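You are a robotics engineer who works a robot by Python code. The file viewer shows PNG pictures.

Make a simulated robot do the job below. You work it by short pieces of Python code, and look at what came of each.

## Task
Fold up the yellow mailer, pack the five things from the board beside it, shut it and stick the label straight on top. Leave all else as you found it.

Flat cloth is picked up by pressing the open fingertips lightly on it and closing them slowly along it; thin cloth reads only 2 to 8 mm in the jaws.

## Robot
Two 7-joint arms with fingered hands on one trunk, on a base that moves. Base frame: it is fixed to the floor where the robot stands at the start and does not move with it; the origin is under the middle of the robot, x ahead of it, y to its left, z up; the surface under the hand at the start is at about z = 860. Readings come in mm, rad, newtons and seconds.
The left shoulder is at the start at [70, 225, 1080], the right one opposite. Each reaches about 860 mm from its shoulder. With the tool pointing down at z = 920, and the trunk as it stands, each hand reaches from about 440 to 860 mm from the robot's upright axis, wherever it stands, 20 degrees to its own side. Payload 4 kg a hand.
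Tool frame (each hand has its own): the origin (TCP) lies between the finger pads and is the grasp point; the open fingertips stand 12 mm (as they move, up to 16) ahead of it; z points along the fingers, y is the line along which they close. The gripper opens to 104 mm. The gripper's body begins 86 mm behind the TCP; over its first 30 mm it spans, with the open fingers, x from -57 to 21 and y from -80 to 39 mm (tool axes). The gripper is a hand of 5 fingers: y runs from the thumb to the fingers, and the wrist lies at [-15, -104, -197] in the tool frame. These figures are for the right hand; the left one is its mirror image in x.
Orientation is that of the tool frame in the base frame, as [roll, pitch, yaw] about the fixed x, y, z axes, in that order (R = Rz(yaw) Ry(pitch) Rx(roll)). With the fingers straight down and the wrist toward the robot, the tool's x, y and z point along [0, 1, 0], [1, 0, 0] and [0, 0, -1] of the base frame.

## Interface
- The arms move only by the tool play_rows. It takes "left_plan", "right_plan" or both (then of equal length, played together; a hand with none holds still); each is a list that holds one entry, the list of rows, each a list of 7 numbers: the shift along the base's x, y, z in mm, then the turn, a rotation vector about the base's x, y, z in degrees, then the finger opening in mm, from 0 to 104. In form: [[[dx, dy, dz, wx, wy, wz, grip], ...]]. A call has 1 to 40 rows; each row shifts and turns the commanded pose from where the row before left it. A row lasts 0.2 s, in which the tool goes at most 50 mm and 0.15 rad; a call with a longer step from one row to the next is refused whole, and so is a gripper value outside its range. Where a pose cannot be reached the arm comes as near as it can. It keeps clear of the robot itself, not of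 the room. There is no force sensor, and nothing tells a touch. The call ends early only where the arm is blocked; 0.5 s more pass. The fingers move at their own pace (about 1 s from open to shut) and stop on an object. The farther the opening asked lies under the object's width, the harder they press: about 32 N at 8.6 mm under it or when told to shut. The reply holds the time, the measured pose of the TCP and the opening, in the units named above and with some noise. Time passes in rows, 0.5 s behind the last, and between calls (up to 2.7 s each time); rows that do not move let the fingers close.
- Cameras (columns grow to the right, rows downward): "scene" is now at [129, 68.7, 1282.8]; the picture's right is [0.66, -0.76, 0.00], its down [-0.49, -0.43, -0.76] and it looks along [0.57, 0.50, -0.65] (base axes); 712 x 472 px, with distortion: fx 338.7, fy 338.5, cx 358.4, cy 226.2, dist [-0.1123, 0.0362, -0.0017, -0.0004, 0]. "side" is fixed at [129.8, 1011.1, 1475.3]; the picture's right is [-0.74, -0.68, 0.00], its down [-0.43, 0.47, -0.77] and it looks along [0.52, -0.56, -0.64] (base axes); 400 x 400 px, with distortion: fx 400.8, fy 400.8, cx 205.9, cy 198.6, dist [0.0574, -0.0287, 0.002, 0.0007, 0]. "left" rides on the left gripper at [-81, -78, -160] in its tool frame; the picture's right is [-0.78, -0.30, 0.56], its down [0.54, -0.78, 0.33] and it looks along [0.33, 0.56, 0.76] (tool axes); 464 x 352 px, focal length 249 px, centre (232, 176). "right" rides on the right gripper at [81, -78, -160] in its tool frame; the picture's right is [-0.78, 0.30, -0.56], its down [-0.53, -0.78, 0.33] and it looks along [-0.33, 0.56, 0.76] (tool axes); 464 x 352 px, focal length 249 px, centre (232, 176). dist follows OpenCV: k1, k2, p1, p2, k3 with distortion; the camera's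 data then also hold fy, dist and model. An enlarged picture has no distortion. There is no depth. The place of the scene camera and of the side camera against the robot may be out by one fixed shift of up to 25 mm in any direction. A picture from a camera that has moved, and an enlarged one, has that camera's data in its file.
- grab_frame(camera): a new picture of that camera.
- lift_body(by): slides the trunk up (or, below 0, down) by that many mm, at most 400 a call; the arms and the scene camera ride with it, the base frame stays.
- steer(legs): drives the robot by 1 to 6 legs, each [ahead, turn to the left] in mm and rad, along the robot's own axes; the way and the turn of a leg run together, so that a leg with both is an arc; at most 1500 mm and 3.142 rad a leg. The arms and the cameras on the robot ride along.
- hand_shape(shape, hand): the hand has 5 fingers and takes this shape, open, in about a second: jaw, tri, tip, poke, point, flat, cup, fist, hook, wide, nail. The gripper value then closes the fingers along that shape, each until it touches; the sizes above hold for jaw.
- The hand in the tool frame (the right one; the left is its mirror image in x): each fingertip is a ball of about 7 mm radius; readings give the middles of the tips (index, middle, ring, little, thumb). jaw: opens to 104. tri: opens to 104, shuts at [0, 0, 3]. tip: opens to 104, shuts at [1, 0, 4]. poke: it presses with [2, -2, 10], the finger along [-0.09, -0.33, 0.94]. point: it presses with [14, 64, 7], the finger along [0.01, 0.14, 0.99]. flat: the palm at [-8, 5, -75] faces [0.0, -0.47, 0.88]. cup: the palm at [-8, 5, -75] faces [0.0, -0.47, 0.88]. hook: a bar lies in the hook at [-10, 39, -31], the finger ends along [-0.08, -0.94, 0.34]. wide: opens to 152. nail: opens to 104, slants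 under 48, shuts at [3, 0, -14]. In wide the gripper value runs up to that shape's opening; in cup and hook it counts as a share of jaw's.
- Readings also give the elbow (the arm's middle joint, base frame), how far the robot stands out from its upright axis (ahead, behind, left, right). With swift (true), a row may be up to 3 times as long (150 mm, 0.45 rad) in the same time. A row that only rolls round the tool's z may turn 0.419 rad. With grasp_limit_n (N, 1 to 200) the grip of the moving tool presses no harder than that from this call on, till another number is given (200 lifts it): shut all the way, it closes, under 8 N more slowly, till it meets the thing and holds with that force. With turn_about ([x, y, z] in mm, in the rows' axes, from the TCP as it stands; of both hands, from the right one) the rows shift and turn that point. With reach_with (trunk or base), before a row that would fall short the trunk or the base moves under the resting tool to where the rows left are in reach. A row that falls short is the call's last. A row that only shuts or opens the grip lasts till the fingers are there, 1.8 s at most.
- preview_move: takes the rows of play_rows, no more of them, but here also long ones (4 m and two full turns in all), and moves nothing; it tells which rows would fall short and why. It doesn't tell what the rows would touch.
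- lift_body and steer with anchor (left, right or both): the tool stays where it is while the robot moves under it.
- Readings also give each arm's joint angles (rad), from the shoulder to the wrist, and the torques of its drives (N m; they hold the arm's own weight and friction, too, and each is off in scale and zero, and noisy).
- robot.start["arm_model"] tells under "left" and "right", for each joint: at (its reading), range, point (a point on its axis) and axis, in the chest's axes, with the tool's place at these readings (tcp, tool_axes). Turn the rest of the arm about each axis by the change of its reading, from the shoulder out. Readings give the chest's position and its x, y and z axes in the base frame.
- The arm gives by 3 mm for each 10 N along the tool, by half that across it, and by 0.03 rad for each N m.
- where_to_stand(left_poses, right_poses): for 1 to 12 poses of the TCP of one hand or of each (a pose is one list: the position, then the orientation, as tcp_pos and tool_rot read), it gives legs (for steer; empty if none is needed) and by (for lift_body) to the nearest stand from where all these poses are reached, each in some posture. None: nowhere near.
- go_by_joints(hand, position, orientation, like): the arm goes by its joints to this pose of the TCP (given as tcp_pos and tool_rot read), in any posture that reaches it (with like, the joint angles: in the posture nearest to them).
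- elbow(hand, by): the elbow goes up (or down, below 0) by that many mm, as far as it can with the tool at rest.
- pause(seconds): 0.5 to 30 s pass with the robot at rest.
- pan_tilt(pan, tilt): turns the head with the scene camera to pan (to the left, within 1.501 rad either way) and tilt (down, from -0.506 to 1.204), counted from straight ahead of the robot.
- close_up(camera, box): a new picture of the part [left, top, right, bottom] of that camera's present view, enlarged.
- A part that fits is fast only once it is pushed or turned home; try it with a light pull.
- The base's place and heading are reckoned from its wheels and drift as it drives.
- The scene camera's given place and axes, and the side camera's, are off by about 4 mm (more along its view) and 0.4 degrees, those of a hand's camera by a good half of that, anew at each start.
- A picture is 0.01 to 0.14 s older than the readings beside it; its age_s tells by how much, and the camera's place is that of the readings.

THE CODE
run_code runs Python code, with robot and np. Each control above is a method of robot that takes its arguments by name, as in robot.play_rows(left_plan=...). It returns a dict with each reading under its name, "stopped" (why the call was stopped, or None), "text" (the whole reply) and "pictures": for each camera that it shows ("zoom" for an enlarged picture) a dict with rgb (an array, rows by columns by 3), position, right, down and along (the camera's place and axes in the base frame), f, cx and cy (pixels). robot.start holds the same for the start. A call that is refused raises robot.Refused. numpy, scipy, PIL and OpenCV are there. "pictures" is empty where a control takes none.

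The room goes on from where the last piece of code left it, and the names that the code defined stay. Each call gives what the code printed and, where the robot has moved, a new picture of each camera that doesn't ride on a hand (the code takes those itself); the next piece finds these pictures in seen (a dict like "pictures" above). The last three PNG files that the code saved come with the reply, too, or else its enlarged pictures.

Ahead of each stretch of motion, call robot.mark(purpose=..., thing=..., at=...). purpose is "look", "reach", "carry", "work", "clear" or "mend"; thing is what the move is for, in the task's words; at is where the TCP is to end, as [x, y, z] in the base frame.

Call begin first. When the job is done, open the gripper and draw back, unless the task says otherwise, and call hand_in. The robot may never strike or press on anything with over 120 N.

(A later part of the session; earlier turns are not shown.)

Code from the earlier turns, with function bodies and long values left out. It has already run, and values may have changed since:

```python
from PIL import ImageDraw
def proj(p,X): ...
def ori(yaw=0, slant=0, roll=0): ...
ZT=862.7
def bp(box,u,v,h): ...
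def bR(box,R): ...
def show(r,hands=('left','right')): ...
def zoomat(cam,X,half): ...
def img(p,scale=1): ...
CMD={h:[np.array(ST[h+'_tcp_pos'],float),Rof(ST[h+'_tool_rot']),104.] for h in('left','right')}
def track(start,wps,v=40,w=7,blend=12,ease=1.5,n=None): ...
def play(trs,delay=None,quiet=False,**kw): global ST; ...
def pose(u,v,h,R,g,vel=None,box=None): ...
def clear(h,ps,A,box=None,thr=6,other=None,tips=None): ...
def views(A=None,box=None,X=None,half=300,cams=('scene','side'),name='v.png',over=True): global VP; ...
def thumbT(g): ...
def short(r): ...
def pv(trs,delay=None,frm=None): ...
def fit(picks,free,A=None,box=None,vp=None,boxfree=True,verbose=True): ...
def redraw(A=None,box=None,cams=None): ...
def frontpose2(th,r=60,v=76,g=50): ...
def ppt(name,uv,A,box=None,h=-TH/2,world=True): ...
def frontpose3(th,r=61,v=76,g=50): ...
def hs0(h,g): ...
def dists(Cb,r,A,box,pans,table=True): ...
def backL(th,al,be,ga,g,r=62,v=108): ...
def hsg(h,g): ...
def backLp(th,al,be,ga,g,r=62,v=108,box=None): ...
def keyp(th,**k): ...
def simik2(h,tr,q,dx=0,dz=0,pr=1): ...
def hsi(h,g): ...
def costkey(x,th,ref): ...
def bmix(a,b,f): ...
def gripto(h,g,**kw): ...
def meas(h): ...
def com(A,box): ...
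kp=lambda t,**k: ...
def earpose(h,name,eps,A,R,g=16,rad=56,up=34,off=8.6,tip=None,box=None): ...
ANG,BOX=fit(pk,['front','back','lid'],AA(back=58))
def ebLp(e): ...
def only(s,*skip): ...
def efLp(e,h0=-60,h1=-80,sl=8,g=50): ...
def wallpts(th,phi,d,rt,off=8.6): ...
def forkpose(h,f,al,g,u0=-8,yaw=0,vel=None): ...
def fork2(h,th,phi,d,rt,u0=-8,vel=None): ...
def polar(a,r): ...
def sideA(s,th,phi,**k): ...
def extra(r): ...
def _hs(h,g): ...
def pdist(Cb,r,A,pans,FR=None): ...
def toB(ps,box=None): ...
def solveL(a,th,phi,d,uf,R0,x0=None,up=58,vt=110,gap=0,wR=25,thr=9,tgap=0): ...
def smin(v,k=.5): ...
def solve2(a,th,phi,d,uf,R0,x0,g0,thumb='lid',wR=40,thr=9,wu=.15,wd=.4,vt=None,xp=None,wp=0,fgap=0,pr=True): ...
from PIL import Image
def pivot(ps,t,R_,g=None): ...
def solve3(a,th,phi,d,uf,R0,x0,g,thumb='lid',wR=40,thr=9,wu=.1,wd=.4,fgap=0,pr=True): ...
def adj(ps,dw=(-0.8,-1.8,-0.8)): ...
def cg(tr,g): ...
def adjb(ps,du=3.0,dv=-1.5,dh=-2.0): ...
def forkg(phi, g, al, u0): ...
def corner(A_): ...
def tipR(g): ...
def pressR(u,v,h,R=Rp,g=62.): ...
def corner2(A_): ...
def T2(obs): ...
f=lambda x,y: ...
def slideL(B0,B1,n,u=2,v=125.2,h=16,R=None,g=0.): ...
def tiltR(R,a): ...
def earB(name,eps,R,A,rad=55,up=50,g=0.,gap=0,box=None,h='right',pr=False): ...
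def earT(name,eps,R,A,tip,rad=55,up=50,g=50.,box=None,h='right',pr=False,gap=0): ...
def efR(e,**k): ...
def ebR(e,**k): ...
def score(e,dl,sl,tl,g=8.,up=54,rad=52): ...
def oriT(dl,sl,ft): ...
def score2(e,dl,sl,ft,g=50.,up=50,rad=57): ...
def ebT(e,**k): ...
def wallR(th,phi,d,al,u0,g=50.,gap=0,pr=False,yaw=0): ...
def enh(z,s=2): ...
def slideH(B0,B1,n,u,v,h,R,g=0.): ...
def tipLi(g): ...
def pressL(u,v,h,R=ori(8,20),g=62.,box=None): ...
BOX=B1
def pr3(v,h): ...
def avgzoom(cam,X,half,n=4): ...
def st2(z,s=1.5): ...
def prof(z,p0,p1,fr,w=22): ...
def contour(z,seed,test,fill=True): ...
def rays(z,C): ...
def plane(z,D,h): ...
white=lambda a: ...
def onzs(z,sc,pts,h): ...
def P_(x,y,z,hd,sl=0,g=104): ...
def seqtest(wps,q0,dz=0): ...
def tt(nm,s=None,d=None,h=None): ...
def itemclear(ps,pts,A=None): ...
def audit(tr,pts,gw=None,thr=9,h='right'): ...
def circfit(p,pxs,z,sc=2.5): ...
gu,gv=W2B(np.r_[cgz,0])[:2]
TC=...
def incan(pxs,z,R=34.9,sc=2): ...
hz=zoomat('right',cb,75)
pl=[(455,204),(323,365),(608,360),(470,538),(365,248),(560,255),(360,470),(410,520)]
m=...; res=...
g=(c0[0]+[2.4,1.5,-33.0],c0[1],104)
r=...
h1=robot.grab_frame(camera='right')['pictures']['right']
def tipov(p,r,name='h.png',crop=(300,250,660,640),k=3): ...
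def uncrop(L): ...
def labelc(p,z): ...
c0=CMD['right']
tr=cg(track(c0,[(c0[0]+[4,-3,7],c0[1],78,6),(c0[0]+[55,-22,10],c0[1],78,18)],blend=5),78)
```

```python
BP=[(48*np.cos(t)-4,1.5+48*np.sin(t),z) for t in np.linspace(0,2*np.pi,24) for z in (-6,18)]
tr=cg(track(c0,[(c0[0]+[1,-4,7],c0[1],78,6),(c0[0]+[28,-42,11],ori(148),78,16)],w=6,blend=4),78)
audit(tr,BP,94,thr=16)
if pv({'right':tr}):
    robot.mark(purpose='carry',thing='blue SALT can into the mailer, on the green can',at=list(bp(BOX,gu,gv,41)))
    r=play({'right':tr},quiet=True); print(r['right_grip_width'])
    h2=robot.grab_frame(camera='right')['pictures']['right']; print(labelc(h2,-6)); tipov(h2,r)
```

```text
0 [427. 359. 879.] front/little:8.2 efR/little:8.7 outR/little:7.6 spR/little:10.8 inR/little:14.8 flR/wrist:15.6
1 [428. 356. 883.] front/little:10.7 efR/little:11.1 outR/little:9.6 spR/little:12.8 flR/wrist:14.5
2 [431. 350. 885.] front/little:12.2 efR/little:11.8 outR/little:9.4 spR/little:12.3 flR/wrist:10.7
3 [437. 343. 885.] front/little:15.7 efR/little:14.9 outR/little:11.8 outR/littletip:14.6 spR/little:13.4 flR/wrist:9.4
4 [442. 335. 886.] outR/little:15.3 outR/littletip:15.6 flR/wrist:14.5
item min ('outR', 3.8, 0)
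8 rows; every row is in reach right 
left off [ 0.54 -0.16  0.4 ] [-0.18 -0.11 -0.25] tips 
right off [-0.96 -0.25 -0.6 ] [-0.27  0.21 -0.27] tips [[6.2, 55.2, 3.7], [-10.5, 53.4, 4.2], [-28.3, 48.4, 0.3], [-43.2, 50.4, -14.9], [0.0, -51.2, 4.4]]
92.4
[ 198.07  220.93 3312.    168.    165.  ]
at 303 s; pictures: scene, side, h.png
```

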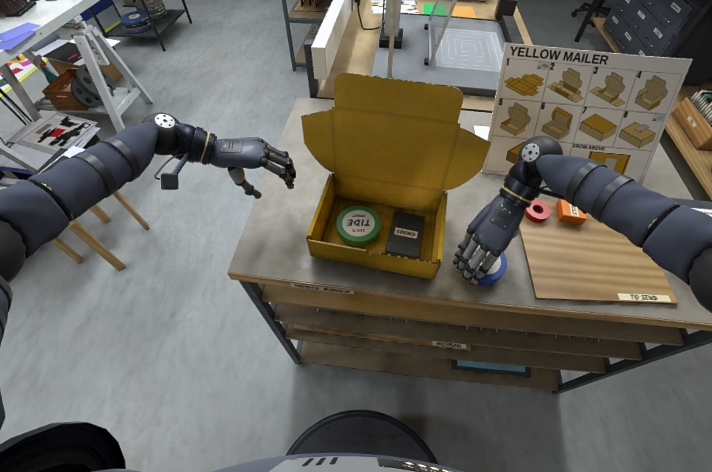

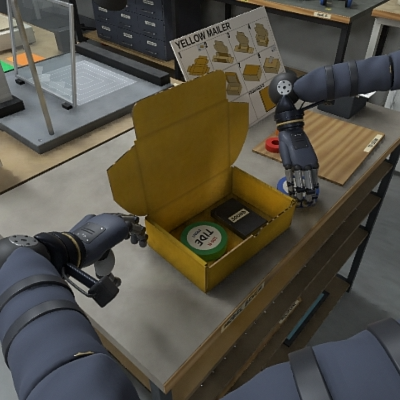

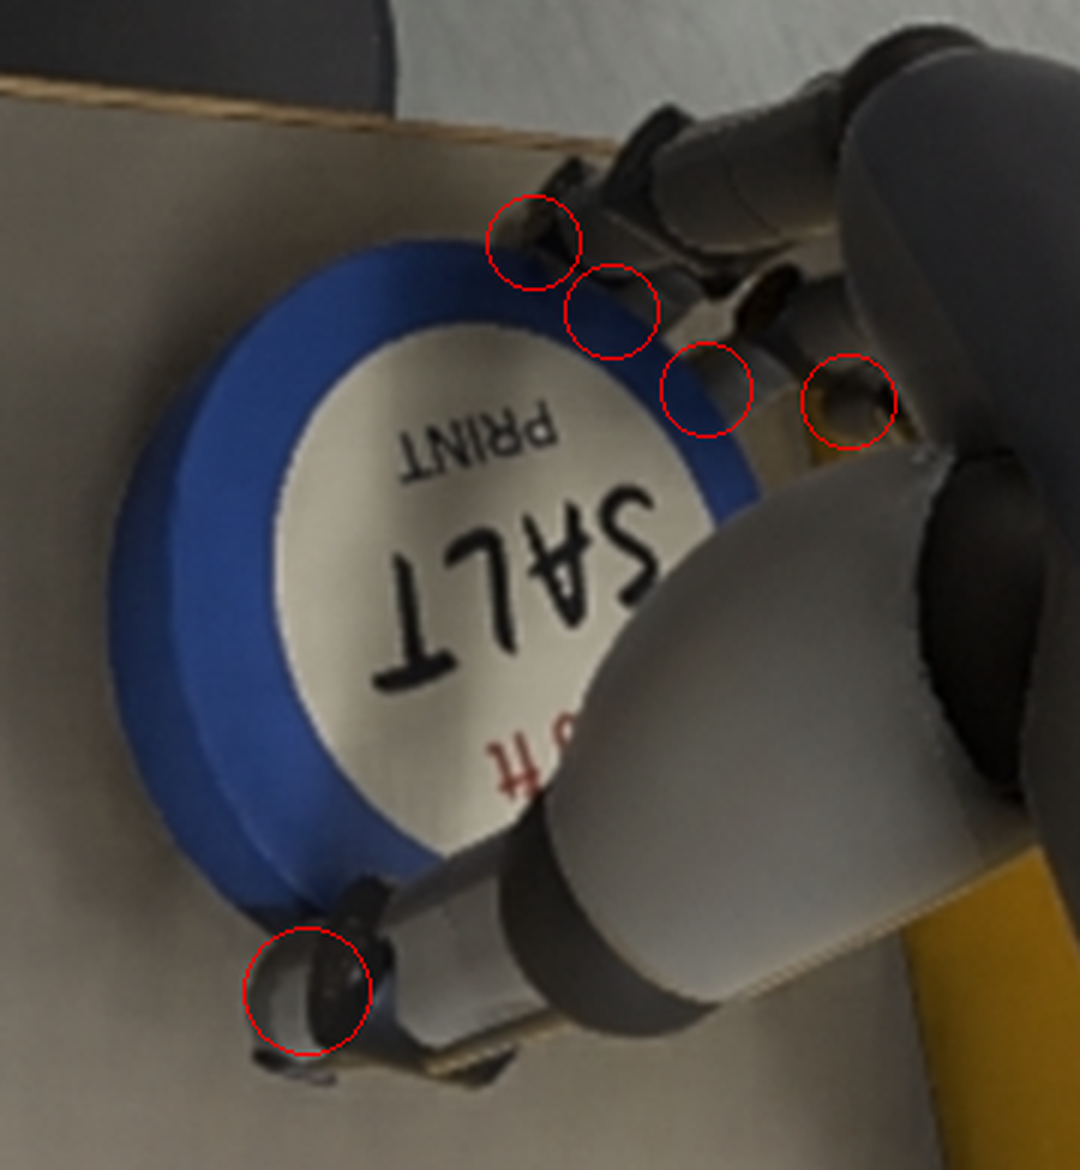

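```python
c0=CMD['right']; Rp=bR(BOX,ori(78)); pp=np.array([511,585,ZT+24+18])-Rp@np.array([-4.5,1,0])+[2.5,-0.8,1.5]
tr=cg(track(c0,[(np.array([470,318,930.]),ori(118),78,26),(np.array([486,345,978.]),ori(92),78,30),(np.r_[pp[:2],975],Rp,78,36),(pp+[0,0,12],Rp,78,20),(pp+[0,0,3],Rp,78,7)],w=6.5,blend=12),78)
if audit(tr,BP,94,thr=10)>12 and pv({'right':tr}):
    r=play({'right':tr},quiet=True); print(r['right_grip_width'],r['right_tcp_pos'])
    h2=robot.grab_frame(camera='right')['pictures']['right']; tipov(h2,r,k=2)
    views(X=bp(BOX,0,30,40),half=100,over=False)
```

```text
item min ('spR', 22.1, 11)
21 rows; every row is in reach right 
left off [ 0.44 -0.36  0.4 ] [-0.18 -0.11 -0.25] tips 
right off [-1.7   0.58 -1.6 ] [ 0.07 -0.08  0.2 ] tips [[6.2, 55.2, 3.7], [-10.5, 53.4, 4.2], [-27.0, 49.5, 1.4], [-43.2, 50.4, -14.9], [-1.6, -50.5, 2.9]]
93.9 [507.2, 585.1, 907.6]
at 307 s; pictures: scene, side, h.png, scene_v.png, side_v.png
```

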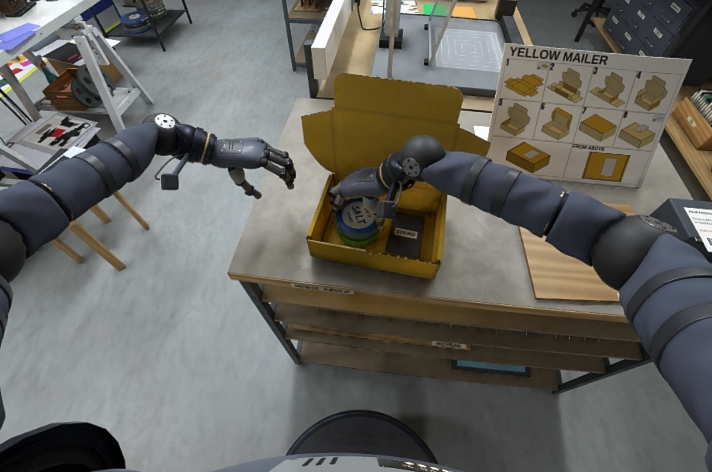

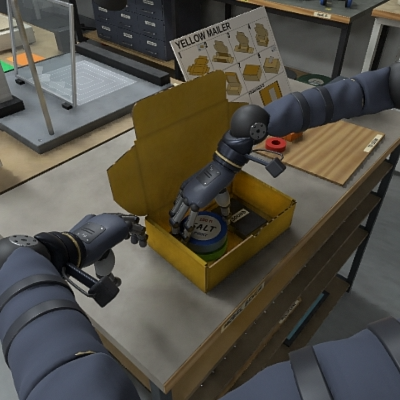

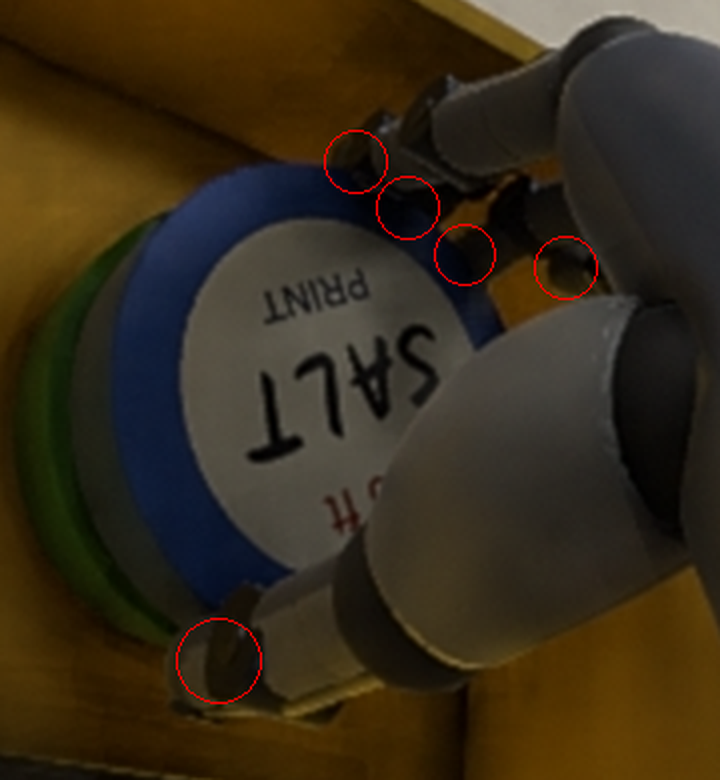

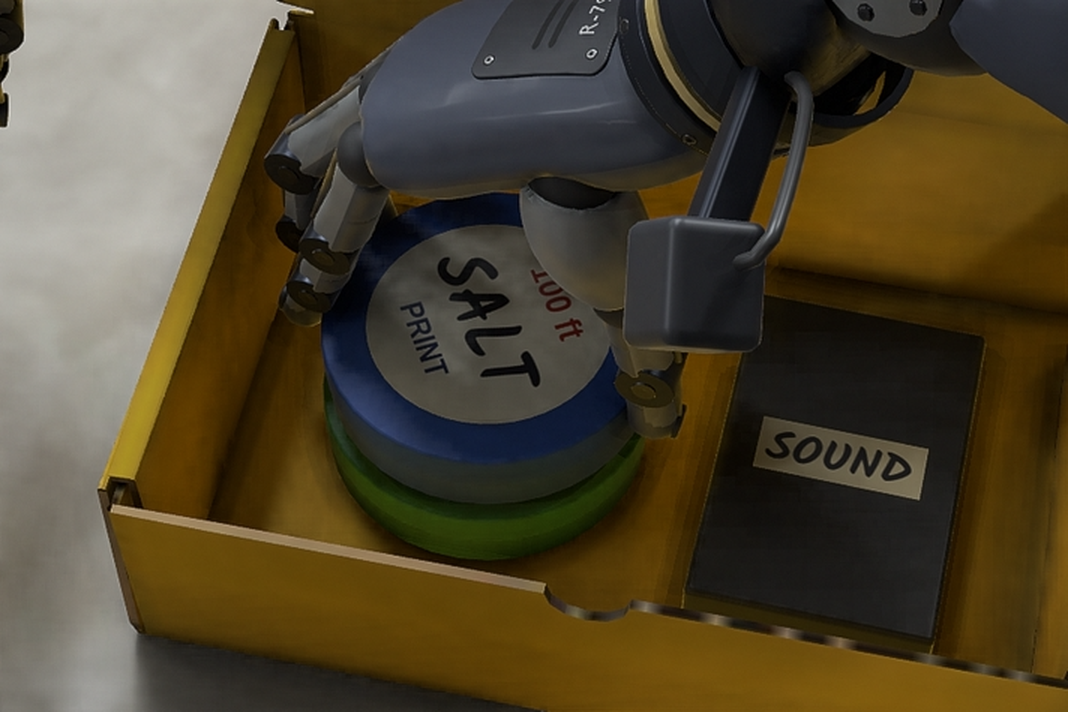

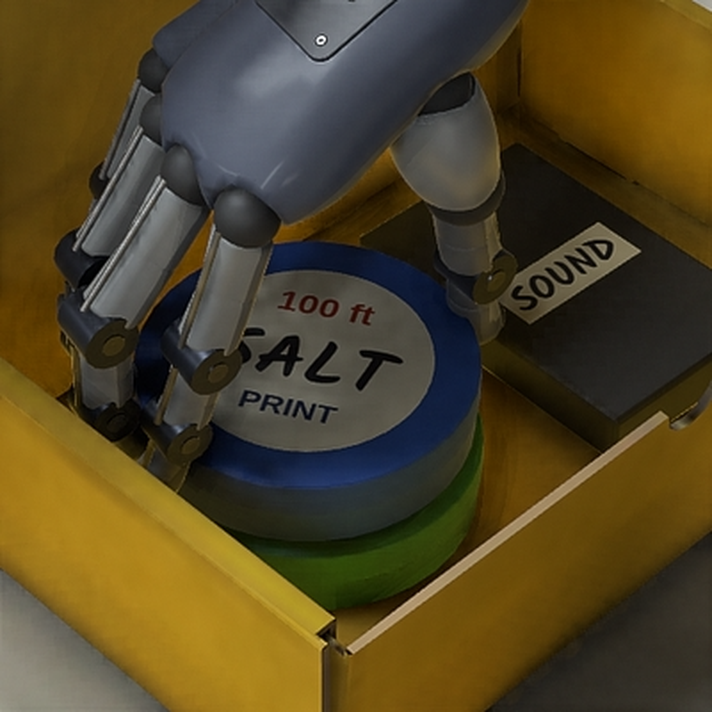

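```python
c0=CMD['right']; e=(c0[0]+[0,0,-3.6],c0[1],78)
r=play({'right':cg(track(c0,[e],v=4,ease=1),78)+[(e[0],e[1],104.)]},quiet=True)
robot.mark(purpose='reach',thing='red ring on the board',at=[609,186,882])
tr=track(CMD['right'],[(np.r_[e[0][:2],968],e[1],104,26),(np.array([492,335,972.]),ori(70),86,45),(np.array([560,225,950.]),ori(55),76,42),P_(610.5,185,912,46,0,72)+(30,)],v=42,blend=13)
audit(tr,None,thr=12)
for hd in (90,105,120): print(hd,clear('right',pose(28,-59,31,ori(hd),66),ANG,thr=14))
if pv({'right':tr}):
    r=play({'right':tr})
    hz=zoomat('right',[612,170,885],70); img(hz,2).save('h.png')
```

```text
left off [ 0.24 -0.06  0.5 ] [-0.18 -0.11 -0.25] tips 
right off [-1.7   0.28 -1.1 ] [ 0.04 -0.19  0.2 ] tips [[6.2, 56.6, 3.2], [-10.4, 57.9, 3.8], [-27.7, 58.8, -0.3], [-43.5, 56.9, -18.8], [-0.2, -58.8, 1.6]]
0 [509. 585. 914.] inL/indextip:8.6
1 [509. 584. 936.] spL/indextip:10.1 inL/indextip:8.6
item min (None, 999)
90 back/little:8.2 back/littletip:8.4 lid/little:8.0 lid/palm:9.3 lid/littletip:12.8 ebR/thumb:9.0 ebR/thumbtip:10.0 outR/thumb:12.1 outR/thumbtip:13.1 spR/thumb:8.4 inR/thumb:5.6 inR/thumbtip:6.6 flR/wrist:13.8
105 lid/flange:0.9 lid/wrist:3.9 lid/palm:4.0 tuck/wrist:8.7 ebR/thumb:10.6 ebR/thumbtip:11.6 outR/thumb:13.7 spR/thumb:10.2 inR/thumb:7.2 inR/thumbtip:8.2 flR/wrist:-12.0 flR/flange:0.6 flR/palm:11.5
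120 lid/wrist:-20.6 lid/flange:-14.7 lid/palm:-4.6 tuck/wrist:-14.9 inR/thumb:11.8 inR/thumbtip:12.8 flR/wrist:-34.9 flR/flange:-13.9
16 rows; every row is in reach right 
t 313.4 stopped: None base [-39.2, 498.3, 0.075] chest z 1299.8
left [518.9, 764.3, 958.3] [2.789, -0.001, 0.266] grip 61.3 jaw 
   q [1.005, 0.838, -1.215, 1.166, 2.29, -1.045, -1.492] tau [15.64, 4.51, 9.17, 1.52, 1.06, 0.1, 0.05] elbow [192.1, 974.8, 1180.3]
right [609.1, 187.4, 912.1] [3.14, -0.004, 2.379] grip 76.1 jaw 
   q [0.99, 0.876, -1.159, 1.066, -1.398, 0.848, 2.334] tau [17.5, 6.54, 5.35, 2.36, 0.28, -0.67, 0.04] elbow [247.5, 53.2, 1181.4]
left off [ 0.24 -0.16  0.6 ] [-0.18 -0.11 -0.25] tips 
right off [-1.4  2.4  0.1] [0.22 0.1  0.31] tips [[5.9, 42.9, 5.0], [-11.0, 43.5, 4.1], [-26.3, 43.8, -0.5], [-41.3, 41.9, -11.5], [-0.1, -44.0, 3.5]]
at 313 s; pictures: scene, side, h.png
```

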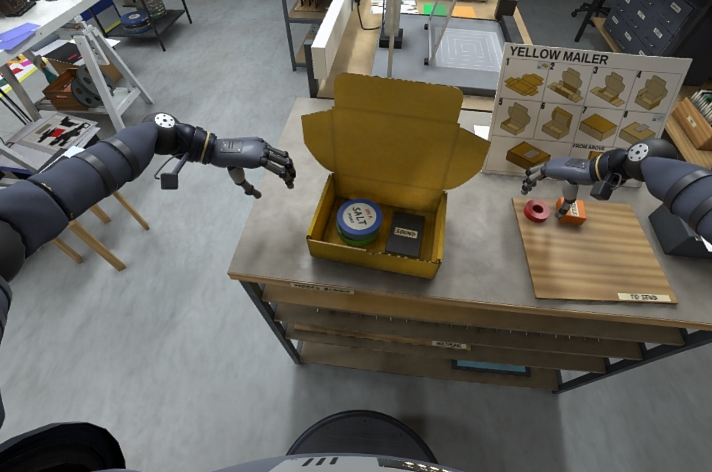

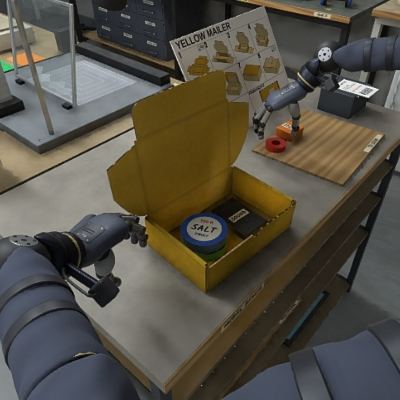

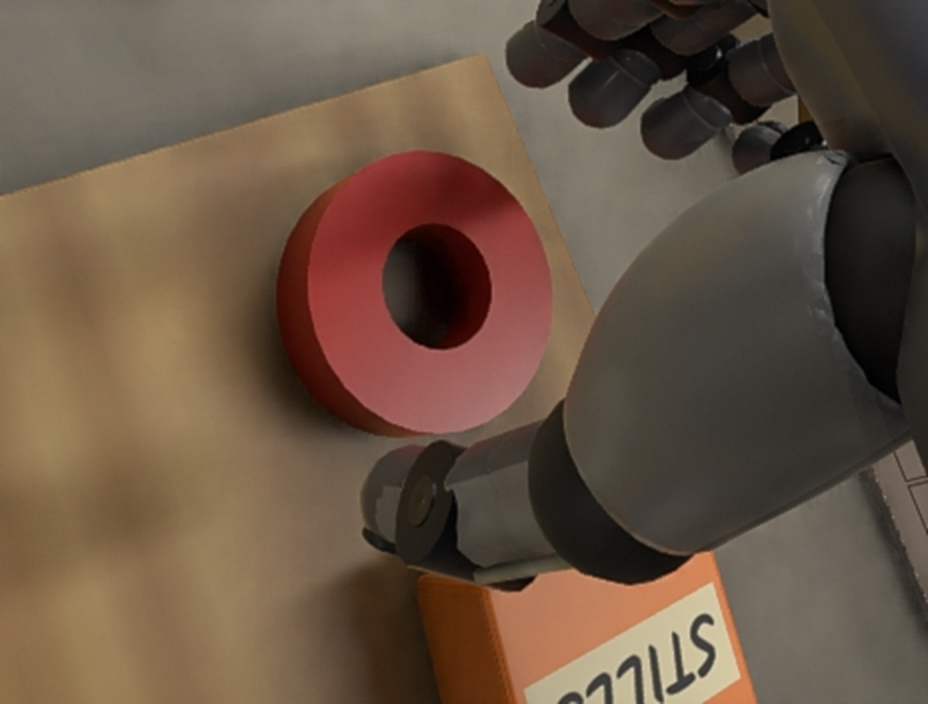

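```python
c_,r_,res=circfit(hz,[(423,151),(308,275),(552,300),(436,434),(340,187),(520,205),(345,392),(520,395)],885.3,2); m=meas('right'); ct=m[1].T@(np.r_[c_,885.3]-m[0]); print(c_,r_,res,ct)
c0=CMD['right']; dl=m[1]@np.array([ct[0]+2.5,ct[1],0]); g=(c0[0]+dl+[0,0,882.0-m[0][2]],c0[1],72)
print(dl)
if np.linalg.norm(dl)<6:
    r=play({'right':cg(track(c0,[(g[0]+[0,0,20],g[1],72),g],v=12,blend=4),72)},quiet=True); print(r['right_tcp_pos'])
    if abs(r['right_tcp_pos'][2]-882)<2.5:
        r=gripto('right',44,grasp_limit_n=12); print(r['right_grip_width'],r['right_tcp_pos'])
    h1=robot.grab_frame(camera='right')['pictures']['right']; tipov(h1,r,k=2.5)
```

```text
[610.6 184.6] 28.0 [-0.  -0.3  0.  -0.1  0.1  0.   0.3 -0.1] [-3.13 -1.03 26.79]
[-0.26 -1.18 -0.  ]
left off [ 0.24 -0.26  0.7 ] [-0.18 -0.11 -0.25] tips 
right off [-1.24  2.18 -1.5 ] [ 0.22  0.18 -0.27] tips [[5.9, 42.9, 5.0], [-11.0, 43.5, 4.1], [-26.3, 43.8, -0.5], [-41.3, 41.9, -11.5], [-0.1, -44.0, 3.5]]
[609.0, 186.0, 880.4]
left off [ 0.24 -0.16  0.6 ] [-0.18 -0.11 -0.25] tips 
right off [-0.04  1.98 -0.2 ] [ 0.14  0.1  -0.27] tips [[5.9, 32.4, 4.0], [-11.2, 31.2, 3.2], [-26.8, 24.9, 0.1], [-42.8, 27.0, -12.6], [1.5, -32.0, 3.1]]
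47.1 [610.2, 185.8, 881.7]
at 316 s; pictures: scene, side, h.png
```

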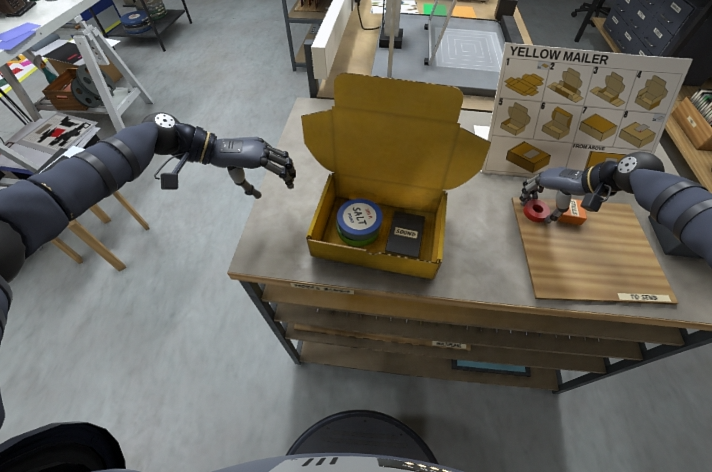

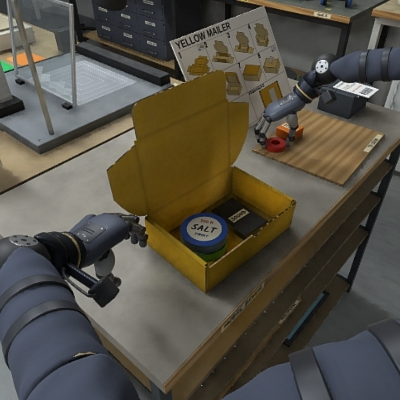

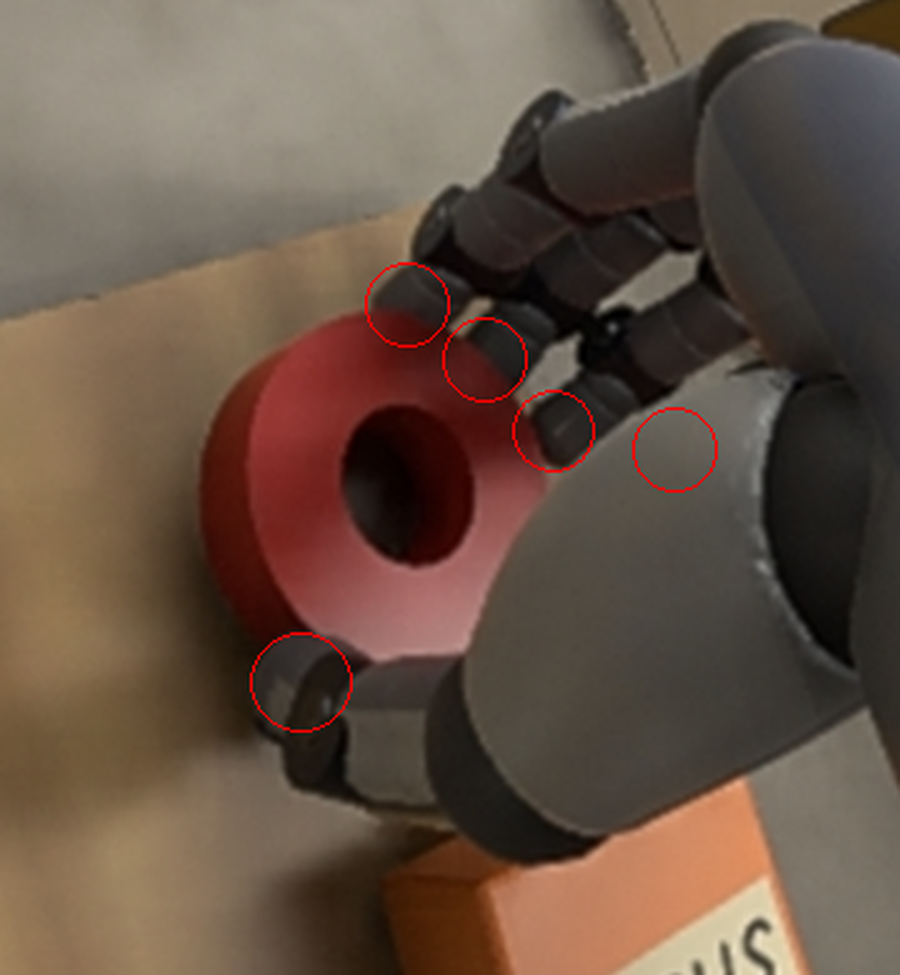

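```python
def redc(p):
    a=p['rgb'].astype(float); m=(a[...,0]>1.7*a[...,1])&(a[...,0]>45)&(a[...,2]>0.6*a[...,1]); m[:170]=0; m[270:]=0; m[:,:170]=0; m[:,275:]=0
    ys,xs=np.nonzero(m); return np.array([xs.mean(),ys.mean(),len(xs),np.percentile(xs,1),np.percentile(ys,1)]).round(1)
RP=[(28*np.cos(t)-2.5,28*np.sin(t),z) for t in np.linspace(0,2*np.pi,16) for z in (-4,13.5)]
c0=CMD['right']
tr1=cg(track(c0,[(c0[0]+[-3,3,16],c0[1],44,10),(np.array([515,290,905.]),ori(66),44,34)],blend=7),44)
audit(tr1,RP,50,thr=15)
robot.mark(purpose='carry',thing='red ring into the mailer, on the black box',at=list(bp(BOX,26,-56,30)))
print(redc(h1))
if pv({'right':tr1}):
    r=play({'right':tr1},quiet=True); print(r['right_grip_width'])
    h2=robot.grab_frame(camera='right')['pictures']['right']; tipov(h2,r,k=2.5); print(redc(h2))
    if np.abs(redc(h2)[3:]-redc(h1)[3:]).max()<3 and r['right_grip_width']>45:
        tr=cg(track(CMD['right'],[(np.array([498,345,970.]),ori(76),44,32),pose(18,-56,106,ori(88),44,36),pose(26,-56,80,ori(88),44,24),pose(26,-56,42,ori(88),44,20),pose(26,-56,34,ori(88),44,7)],blend=11),44)
        if audit(tr,RP,50,thr=12)>12 and pv({'right':tr}):
            r=play({'right':tr}); views(X=bp(BOX,0,-40,40),half=100,over=False)
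```

```text
item min ('outR', 90.0, 7)
[ 223.5  214.1 2068.   199.   188. ]
8 rows; every row is in reach right 
left off [ 0.44 -0.36  0.5 ] [-0.18 -0.11 -0.25] tips 
right off [-1.1  2.4  0.4] [ 0.05  0.04 -0.1 ] tips [[6.5, 28.2, 3.8], [-10.3, 27.5, 3.7], [-26.7, 29.6, 0.2], [-42.6, 31.1, -12.0], [-0.3, -29.4, 3.6]]
41.8
[ 214.7  240.  1471.   189.   221. ]
at 318 s; pictures: scene, side, h.png
```

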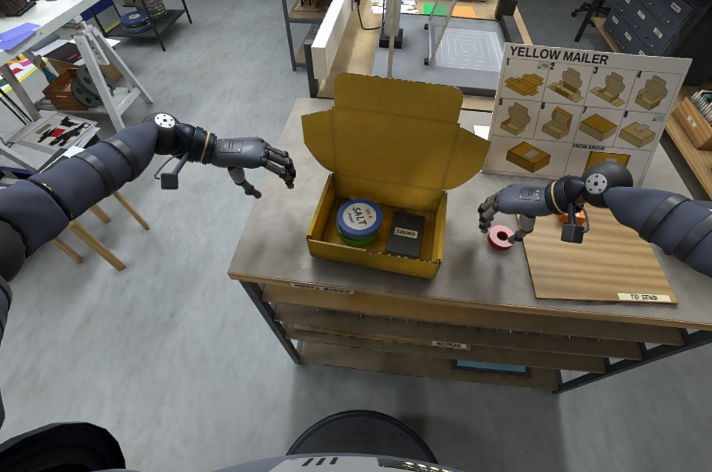

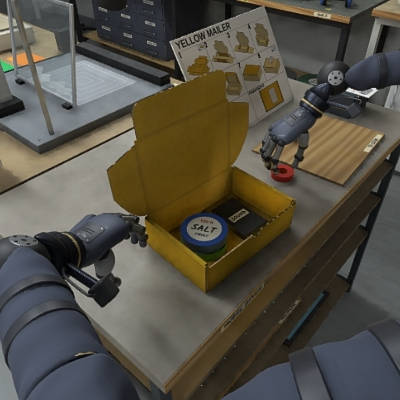

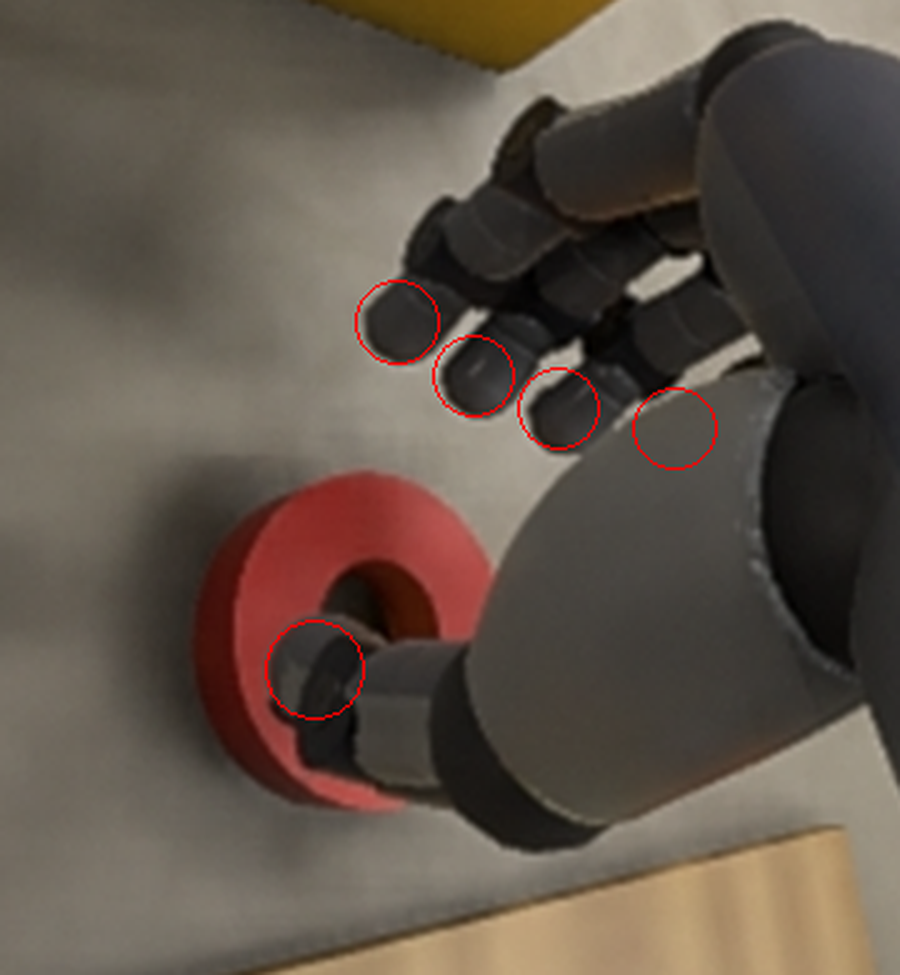

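```python
robot.mark(purpose='mend',thing='red ring that slipped onto the table',at=[518,277,874])
r=robot.hand_shape(shape='tri',hand='right'); ST=r; show(r,('right',)); print(r['right_fingertips']); CMD['right'][2]=104.
hz=zoomat('right',[518,277,877],70); img(hz,2).save('h.png')
h1=robot.grab_frame(camera='right')['pictures']['right']; tipov(h1,r,'h2.png',crop=(250,150,750,680),k=2)
```

```text
t 319.1 stopped: None base [-39.2, 498.3, 0.075] chest z 1299.8
right [514.0, 292.2, 905.5] [3.139, 0.001, 2.72] grip 97.1 tri 
   q [0.909, 0.956, -1.222, 1.511, -1.487, 0.822, 2.379] tau [14.9, 5.64, 6.27, 2.68, 0.35, -0.63, -0.01] elbow [221.7, 33.3, 1178.8]
[[9.6, 56.1, 4.5], [-9.1, 58.0, 3.6], [-25.1, -6.0, -49.3], [-37.2, -9.6, -57.3], [0.2, -56.6, 2.0]]
at 320 s; pictures: scene, side, h.png, h2.png
```

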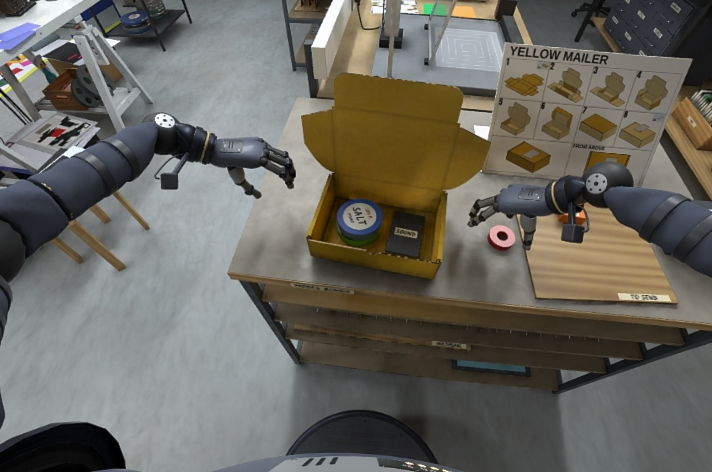

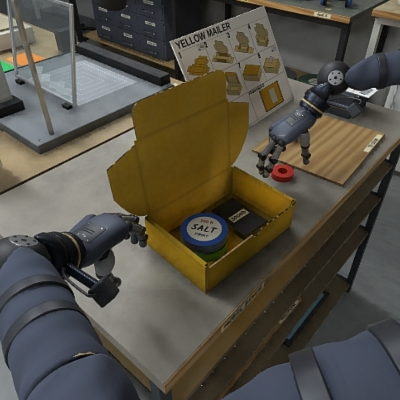

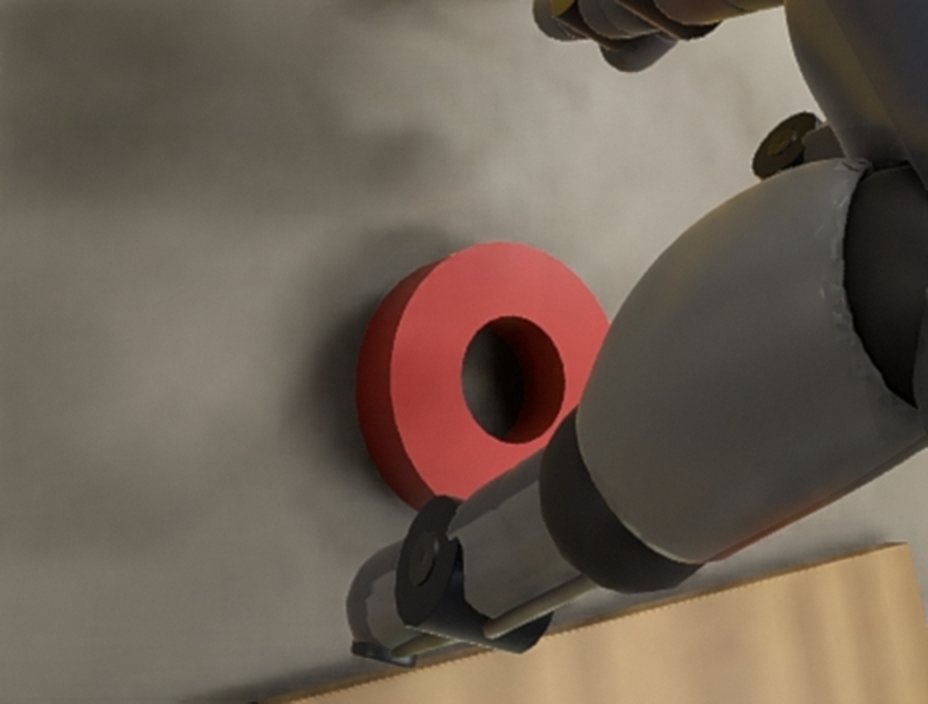

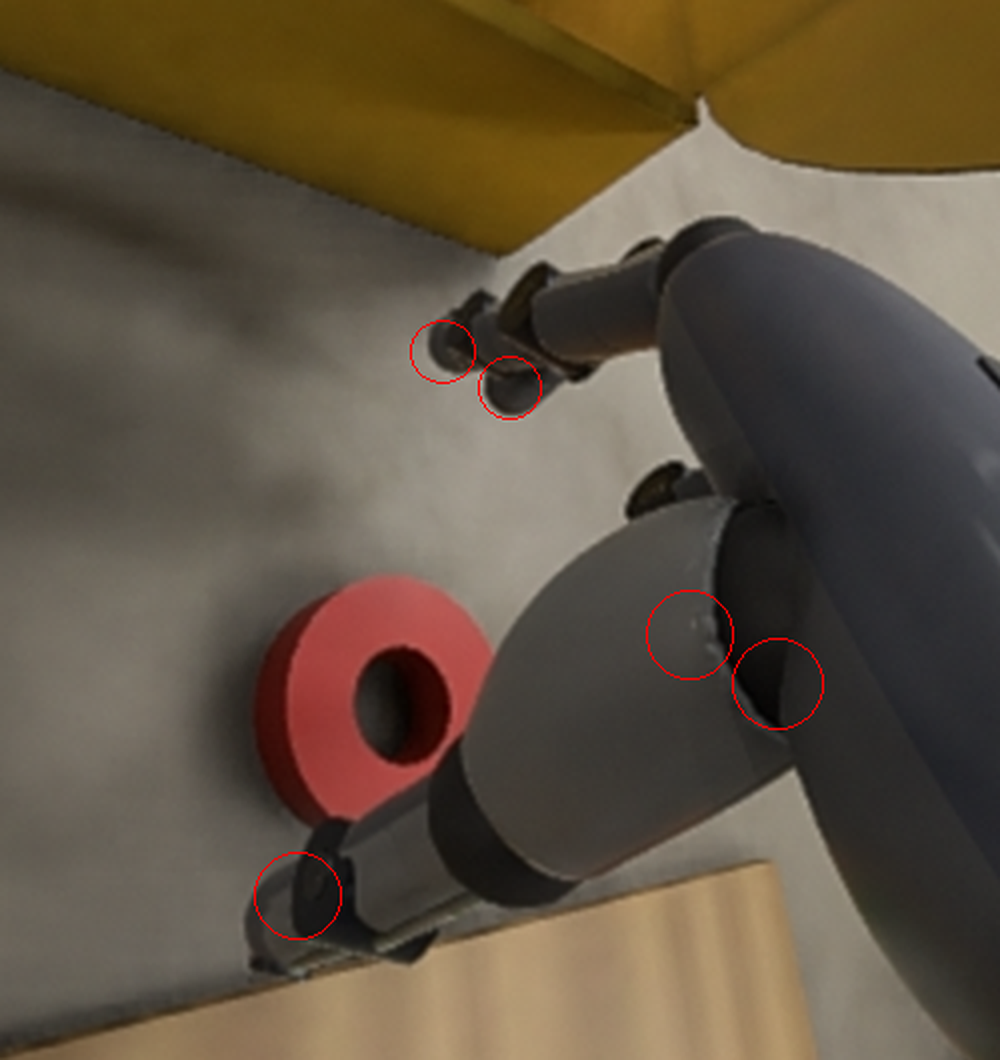

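```python
c_,r_,res=circfit(hz,[(500,242),(390,375),(608,322),(420,278),(575,272),(420,468),(455,498)],877,2); m=meas('right'); ct=m[1].T@(np.r_[c_,877]-m[0]); print(c_,r_,res,ct)
c2,r2,res=circfit(hz,[(510,316),(462,375),(565,385),(515,443)],877,2); print(c2,r2)
c_=(c_+c2)/2; ct=m[1].T@(np.r_[c_,877]-m[0])
c0=CMD['right']; dl=m[1]@np.array([ct[0],ct[1],0]); g=(c0[0]+dl+[0,0,873.6-m[0][2]],c0[1],74)
print(dl)
if np.linalg.norm(dl)<22:
    r=play({'right':track(c0,[(g[0]+[0,0,19],g[1],80),g],v=10,blend=4)},quiet=True); print(r['right_tcp_pos'])
    if abs(r['right_tcp_pos'][2]-873.3)<2.5:
        r=gripto('right',30,grasp_limit_n=15); print(r['right_grip_width'],r['right_tcp_pos'])
    h1=robot.grab_frame(camera='right')['pictures']['right']; tipov(h1,r,k=2.5); print(redc(h1))
```

```text
[528.7 273.6] 27.4 [-0.7  0.3  0.3  0.3  0.1  0.2 -0.5] [-21.   -11.03  28.49]
[529.2 272.5] 12.4
[ 14.89 -19.21  -0.01]
at 320 s; pictures: none, as the robot has not moved
```

```python
g=(g[0],g[1],70)
r=play({'right':track(c0,[(g[0]+[0,0,21],g[1],80),g],v=10,blend=4)},quiet=True); print(r['right_tcp_pos'])
if abs(r['right_tcp_pos'][2]-873.3)<2.5:
    r=gripto('right',30,grasp_limit_n=15); print(r['right_grip_width'],r['right_tcp_pos'])
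h1=robot.grab_frame(camera='right')['pictures']['right']; tipov(h1,r,k=2.5); print(redc(h1))
```

```text
left off [ 0.34 -0.06  0.5 ] [-0.18 -0.11 -0.25] tips 
right off [-0.79  2.31 -0.09] [ 0.05  0.04 -0.16] tips [[9.3, 41.2, 3.8], [-8.4, 40.6, 3.5], [-25.6, -6.7, -55.9], [-36.7, -7.7, -61.9], [-0.4, -40.4, 2.9]]
[529.1, 273.1, 873.0]
left off [ 0.34 -0.16  0.6 ] [-0.18 -0.11 -0.25] tips 
right off [-0.79  1.91  0.01] [-0.03  0.01 -0.1 ] tips [[8.7, 30.0, 4.3], [-8.7, 30.4, 4.2], [-24.8, -7.0, -60.2], [-36.1, -7.2, -65.8], [0.4, -32.1, 2.2]]
46.3 [529.1, 272.7, 873.1]
[ 218.5  222.9 2712.   189.   187. ]
at 325 s; pictures: scene, side, h.png
```

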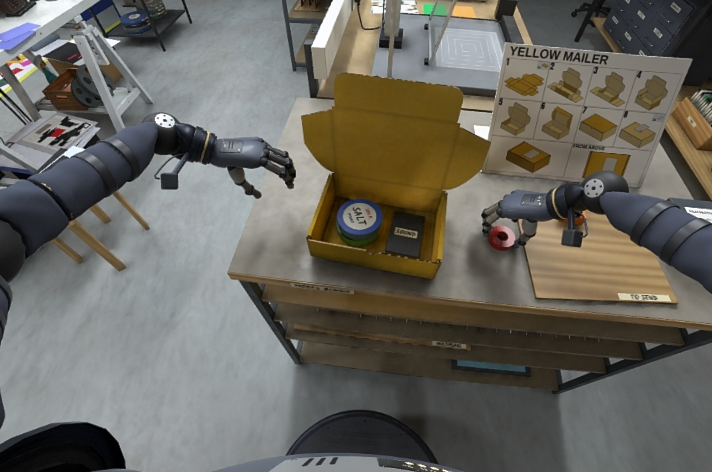

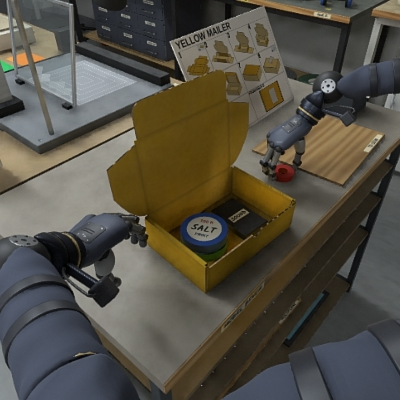

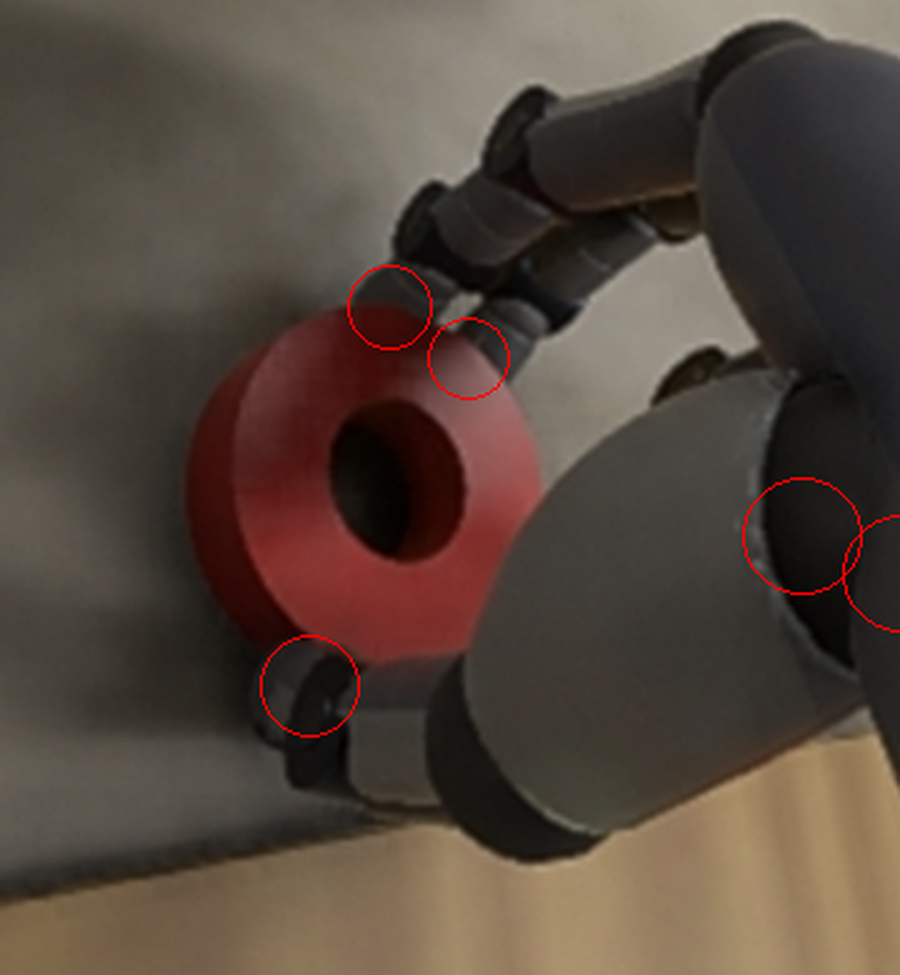

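```python
c0=CMD['right']
tr=cg(track(c0,[(c0[0]+[-4,4,25],c0[1],30,14),(np.array([496,345,970.]),ori(76),30,30),pose(18,-56,106,ori(86),30,34),pose(28,-57,80,ori(86),30,24),pose(28,-57,42,ori(86),30,20),pose(28,-57,34,ori(86),30,7)],blend=11),30)
if audit(tr,RP,50,thr=8)>12 and pv({'right':tr}):
    robot.mark(purpose='carry',thing='red ring into the mailer, on the black box',at=list(bp(BOX,28,-57,30)))
    r=play({'right':tr}); h2=robot.grab_frame(camera='right')['pictures']['right']; tipov(h2,r,k=2); views(X=bp(BOX,0,-40,40),half=100,over=False)
```

```text
13 [529. 480. 907.] back/little:6.8 back/littletip:7.0 lid/little:6.7 lid/littletip:7.3
14 [529. 480. 899.] back/little:6.0 back/littletip:6.4 lid/little:5.9
15 [529. 480. 897.] back/little:5.8 back/littletip:6.2 lid/little:5.7 lid/palm:7.9
item min ('inR', 19.1, 8)
16 rows; every row is in reach right 
t 328.4 stopped: None base [-39.2, 498.3, 0.075] chest z 1300.1
left [518.9, 764.3, 958.2] [2.789, -0.001, 0.266] grip 61.3 jaw 
   q [1.005, 0.838, -1.215, 1.164, 2.29, -1.045, -1.492] tau [15.85, 4.59, 9.15, 1.57, 1.05, 0.11, 0.02] elbow [191.5, 976.9, 1179.8]
right [524.8, 479.1, 895.5] [-3.141, 0.0, 2.996] grip 45.5 tri 
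   q [1.021, 0.496, -1.311, 1.288, -1.592, 0.908, 2.375] tau [18.52, 0.93, 5.85, 3.34, 0.31, -0.69, 0.01] elbow [307.2, 157.6, 1144.7]
left off [ 0.24 -0.16  0.5 ] [-0.18 -0.11 -0.25] tips 
right off [-4.51 -0.44 -1.2 ] [-0.03  0.    0.17] tips [[8.7, 30.0, 4.3], [-9.1, 28.1, 4.2], [-24.7, -4.1, -65.4], [-36.9, -6.3, -70.1], [0.3, -33.0, 2.7]]
at 328 s; pictures: scene, side, h.png, scene_v.png, side_v.png
```

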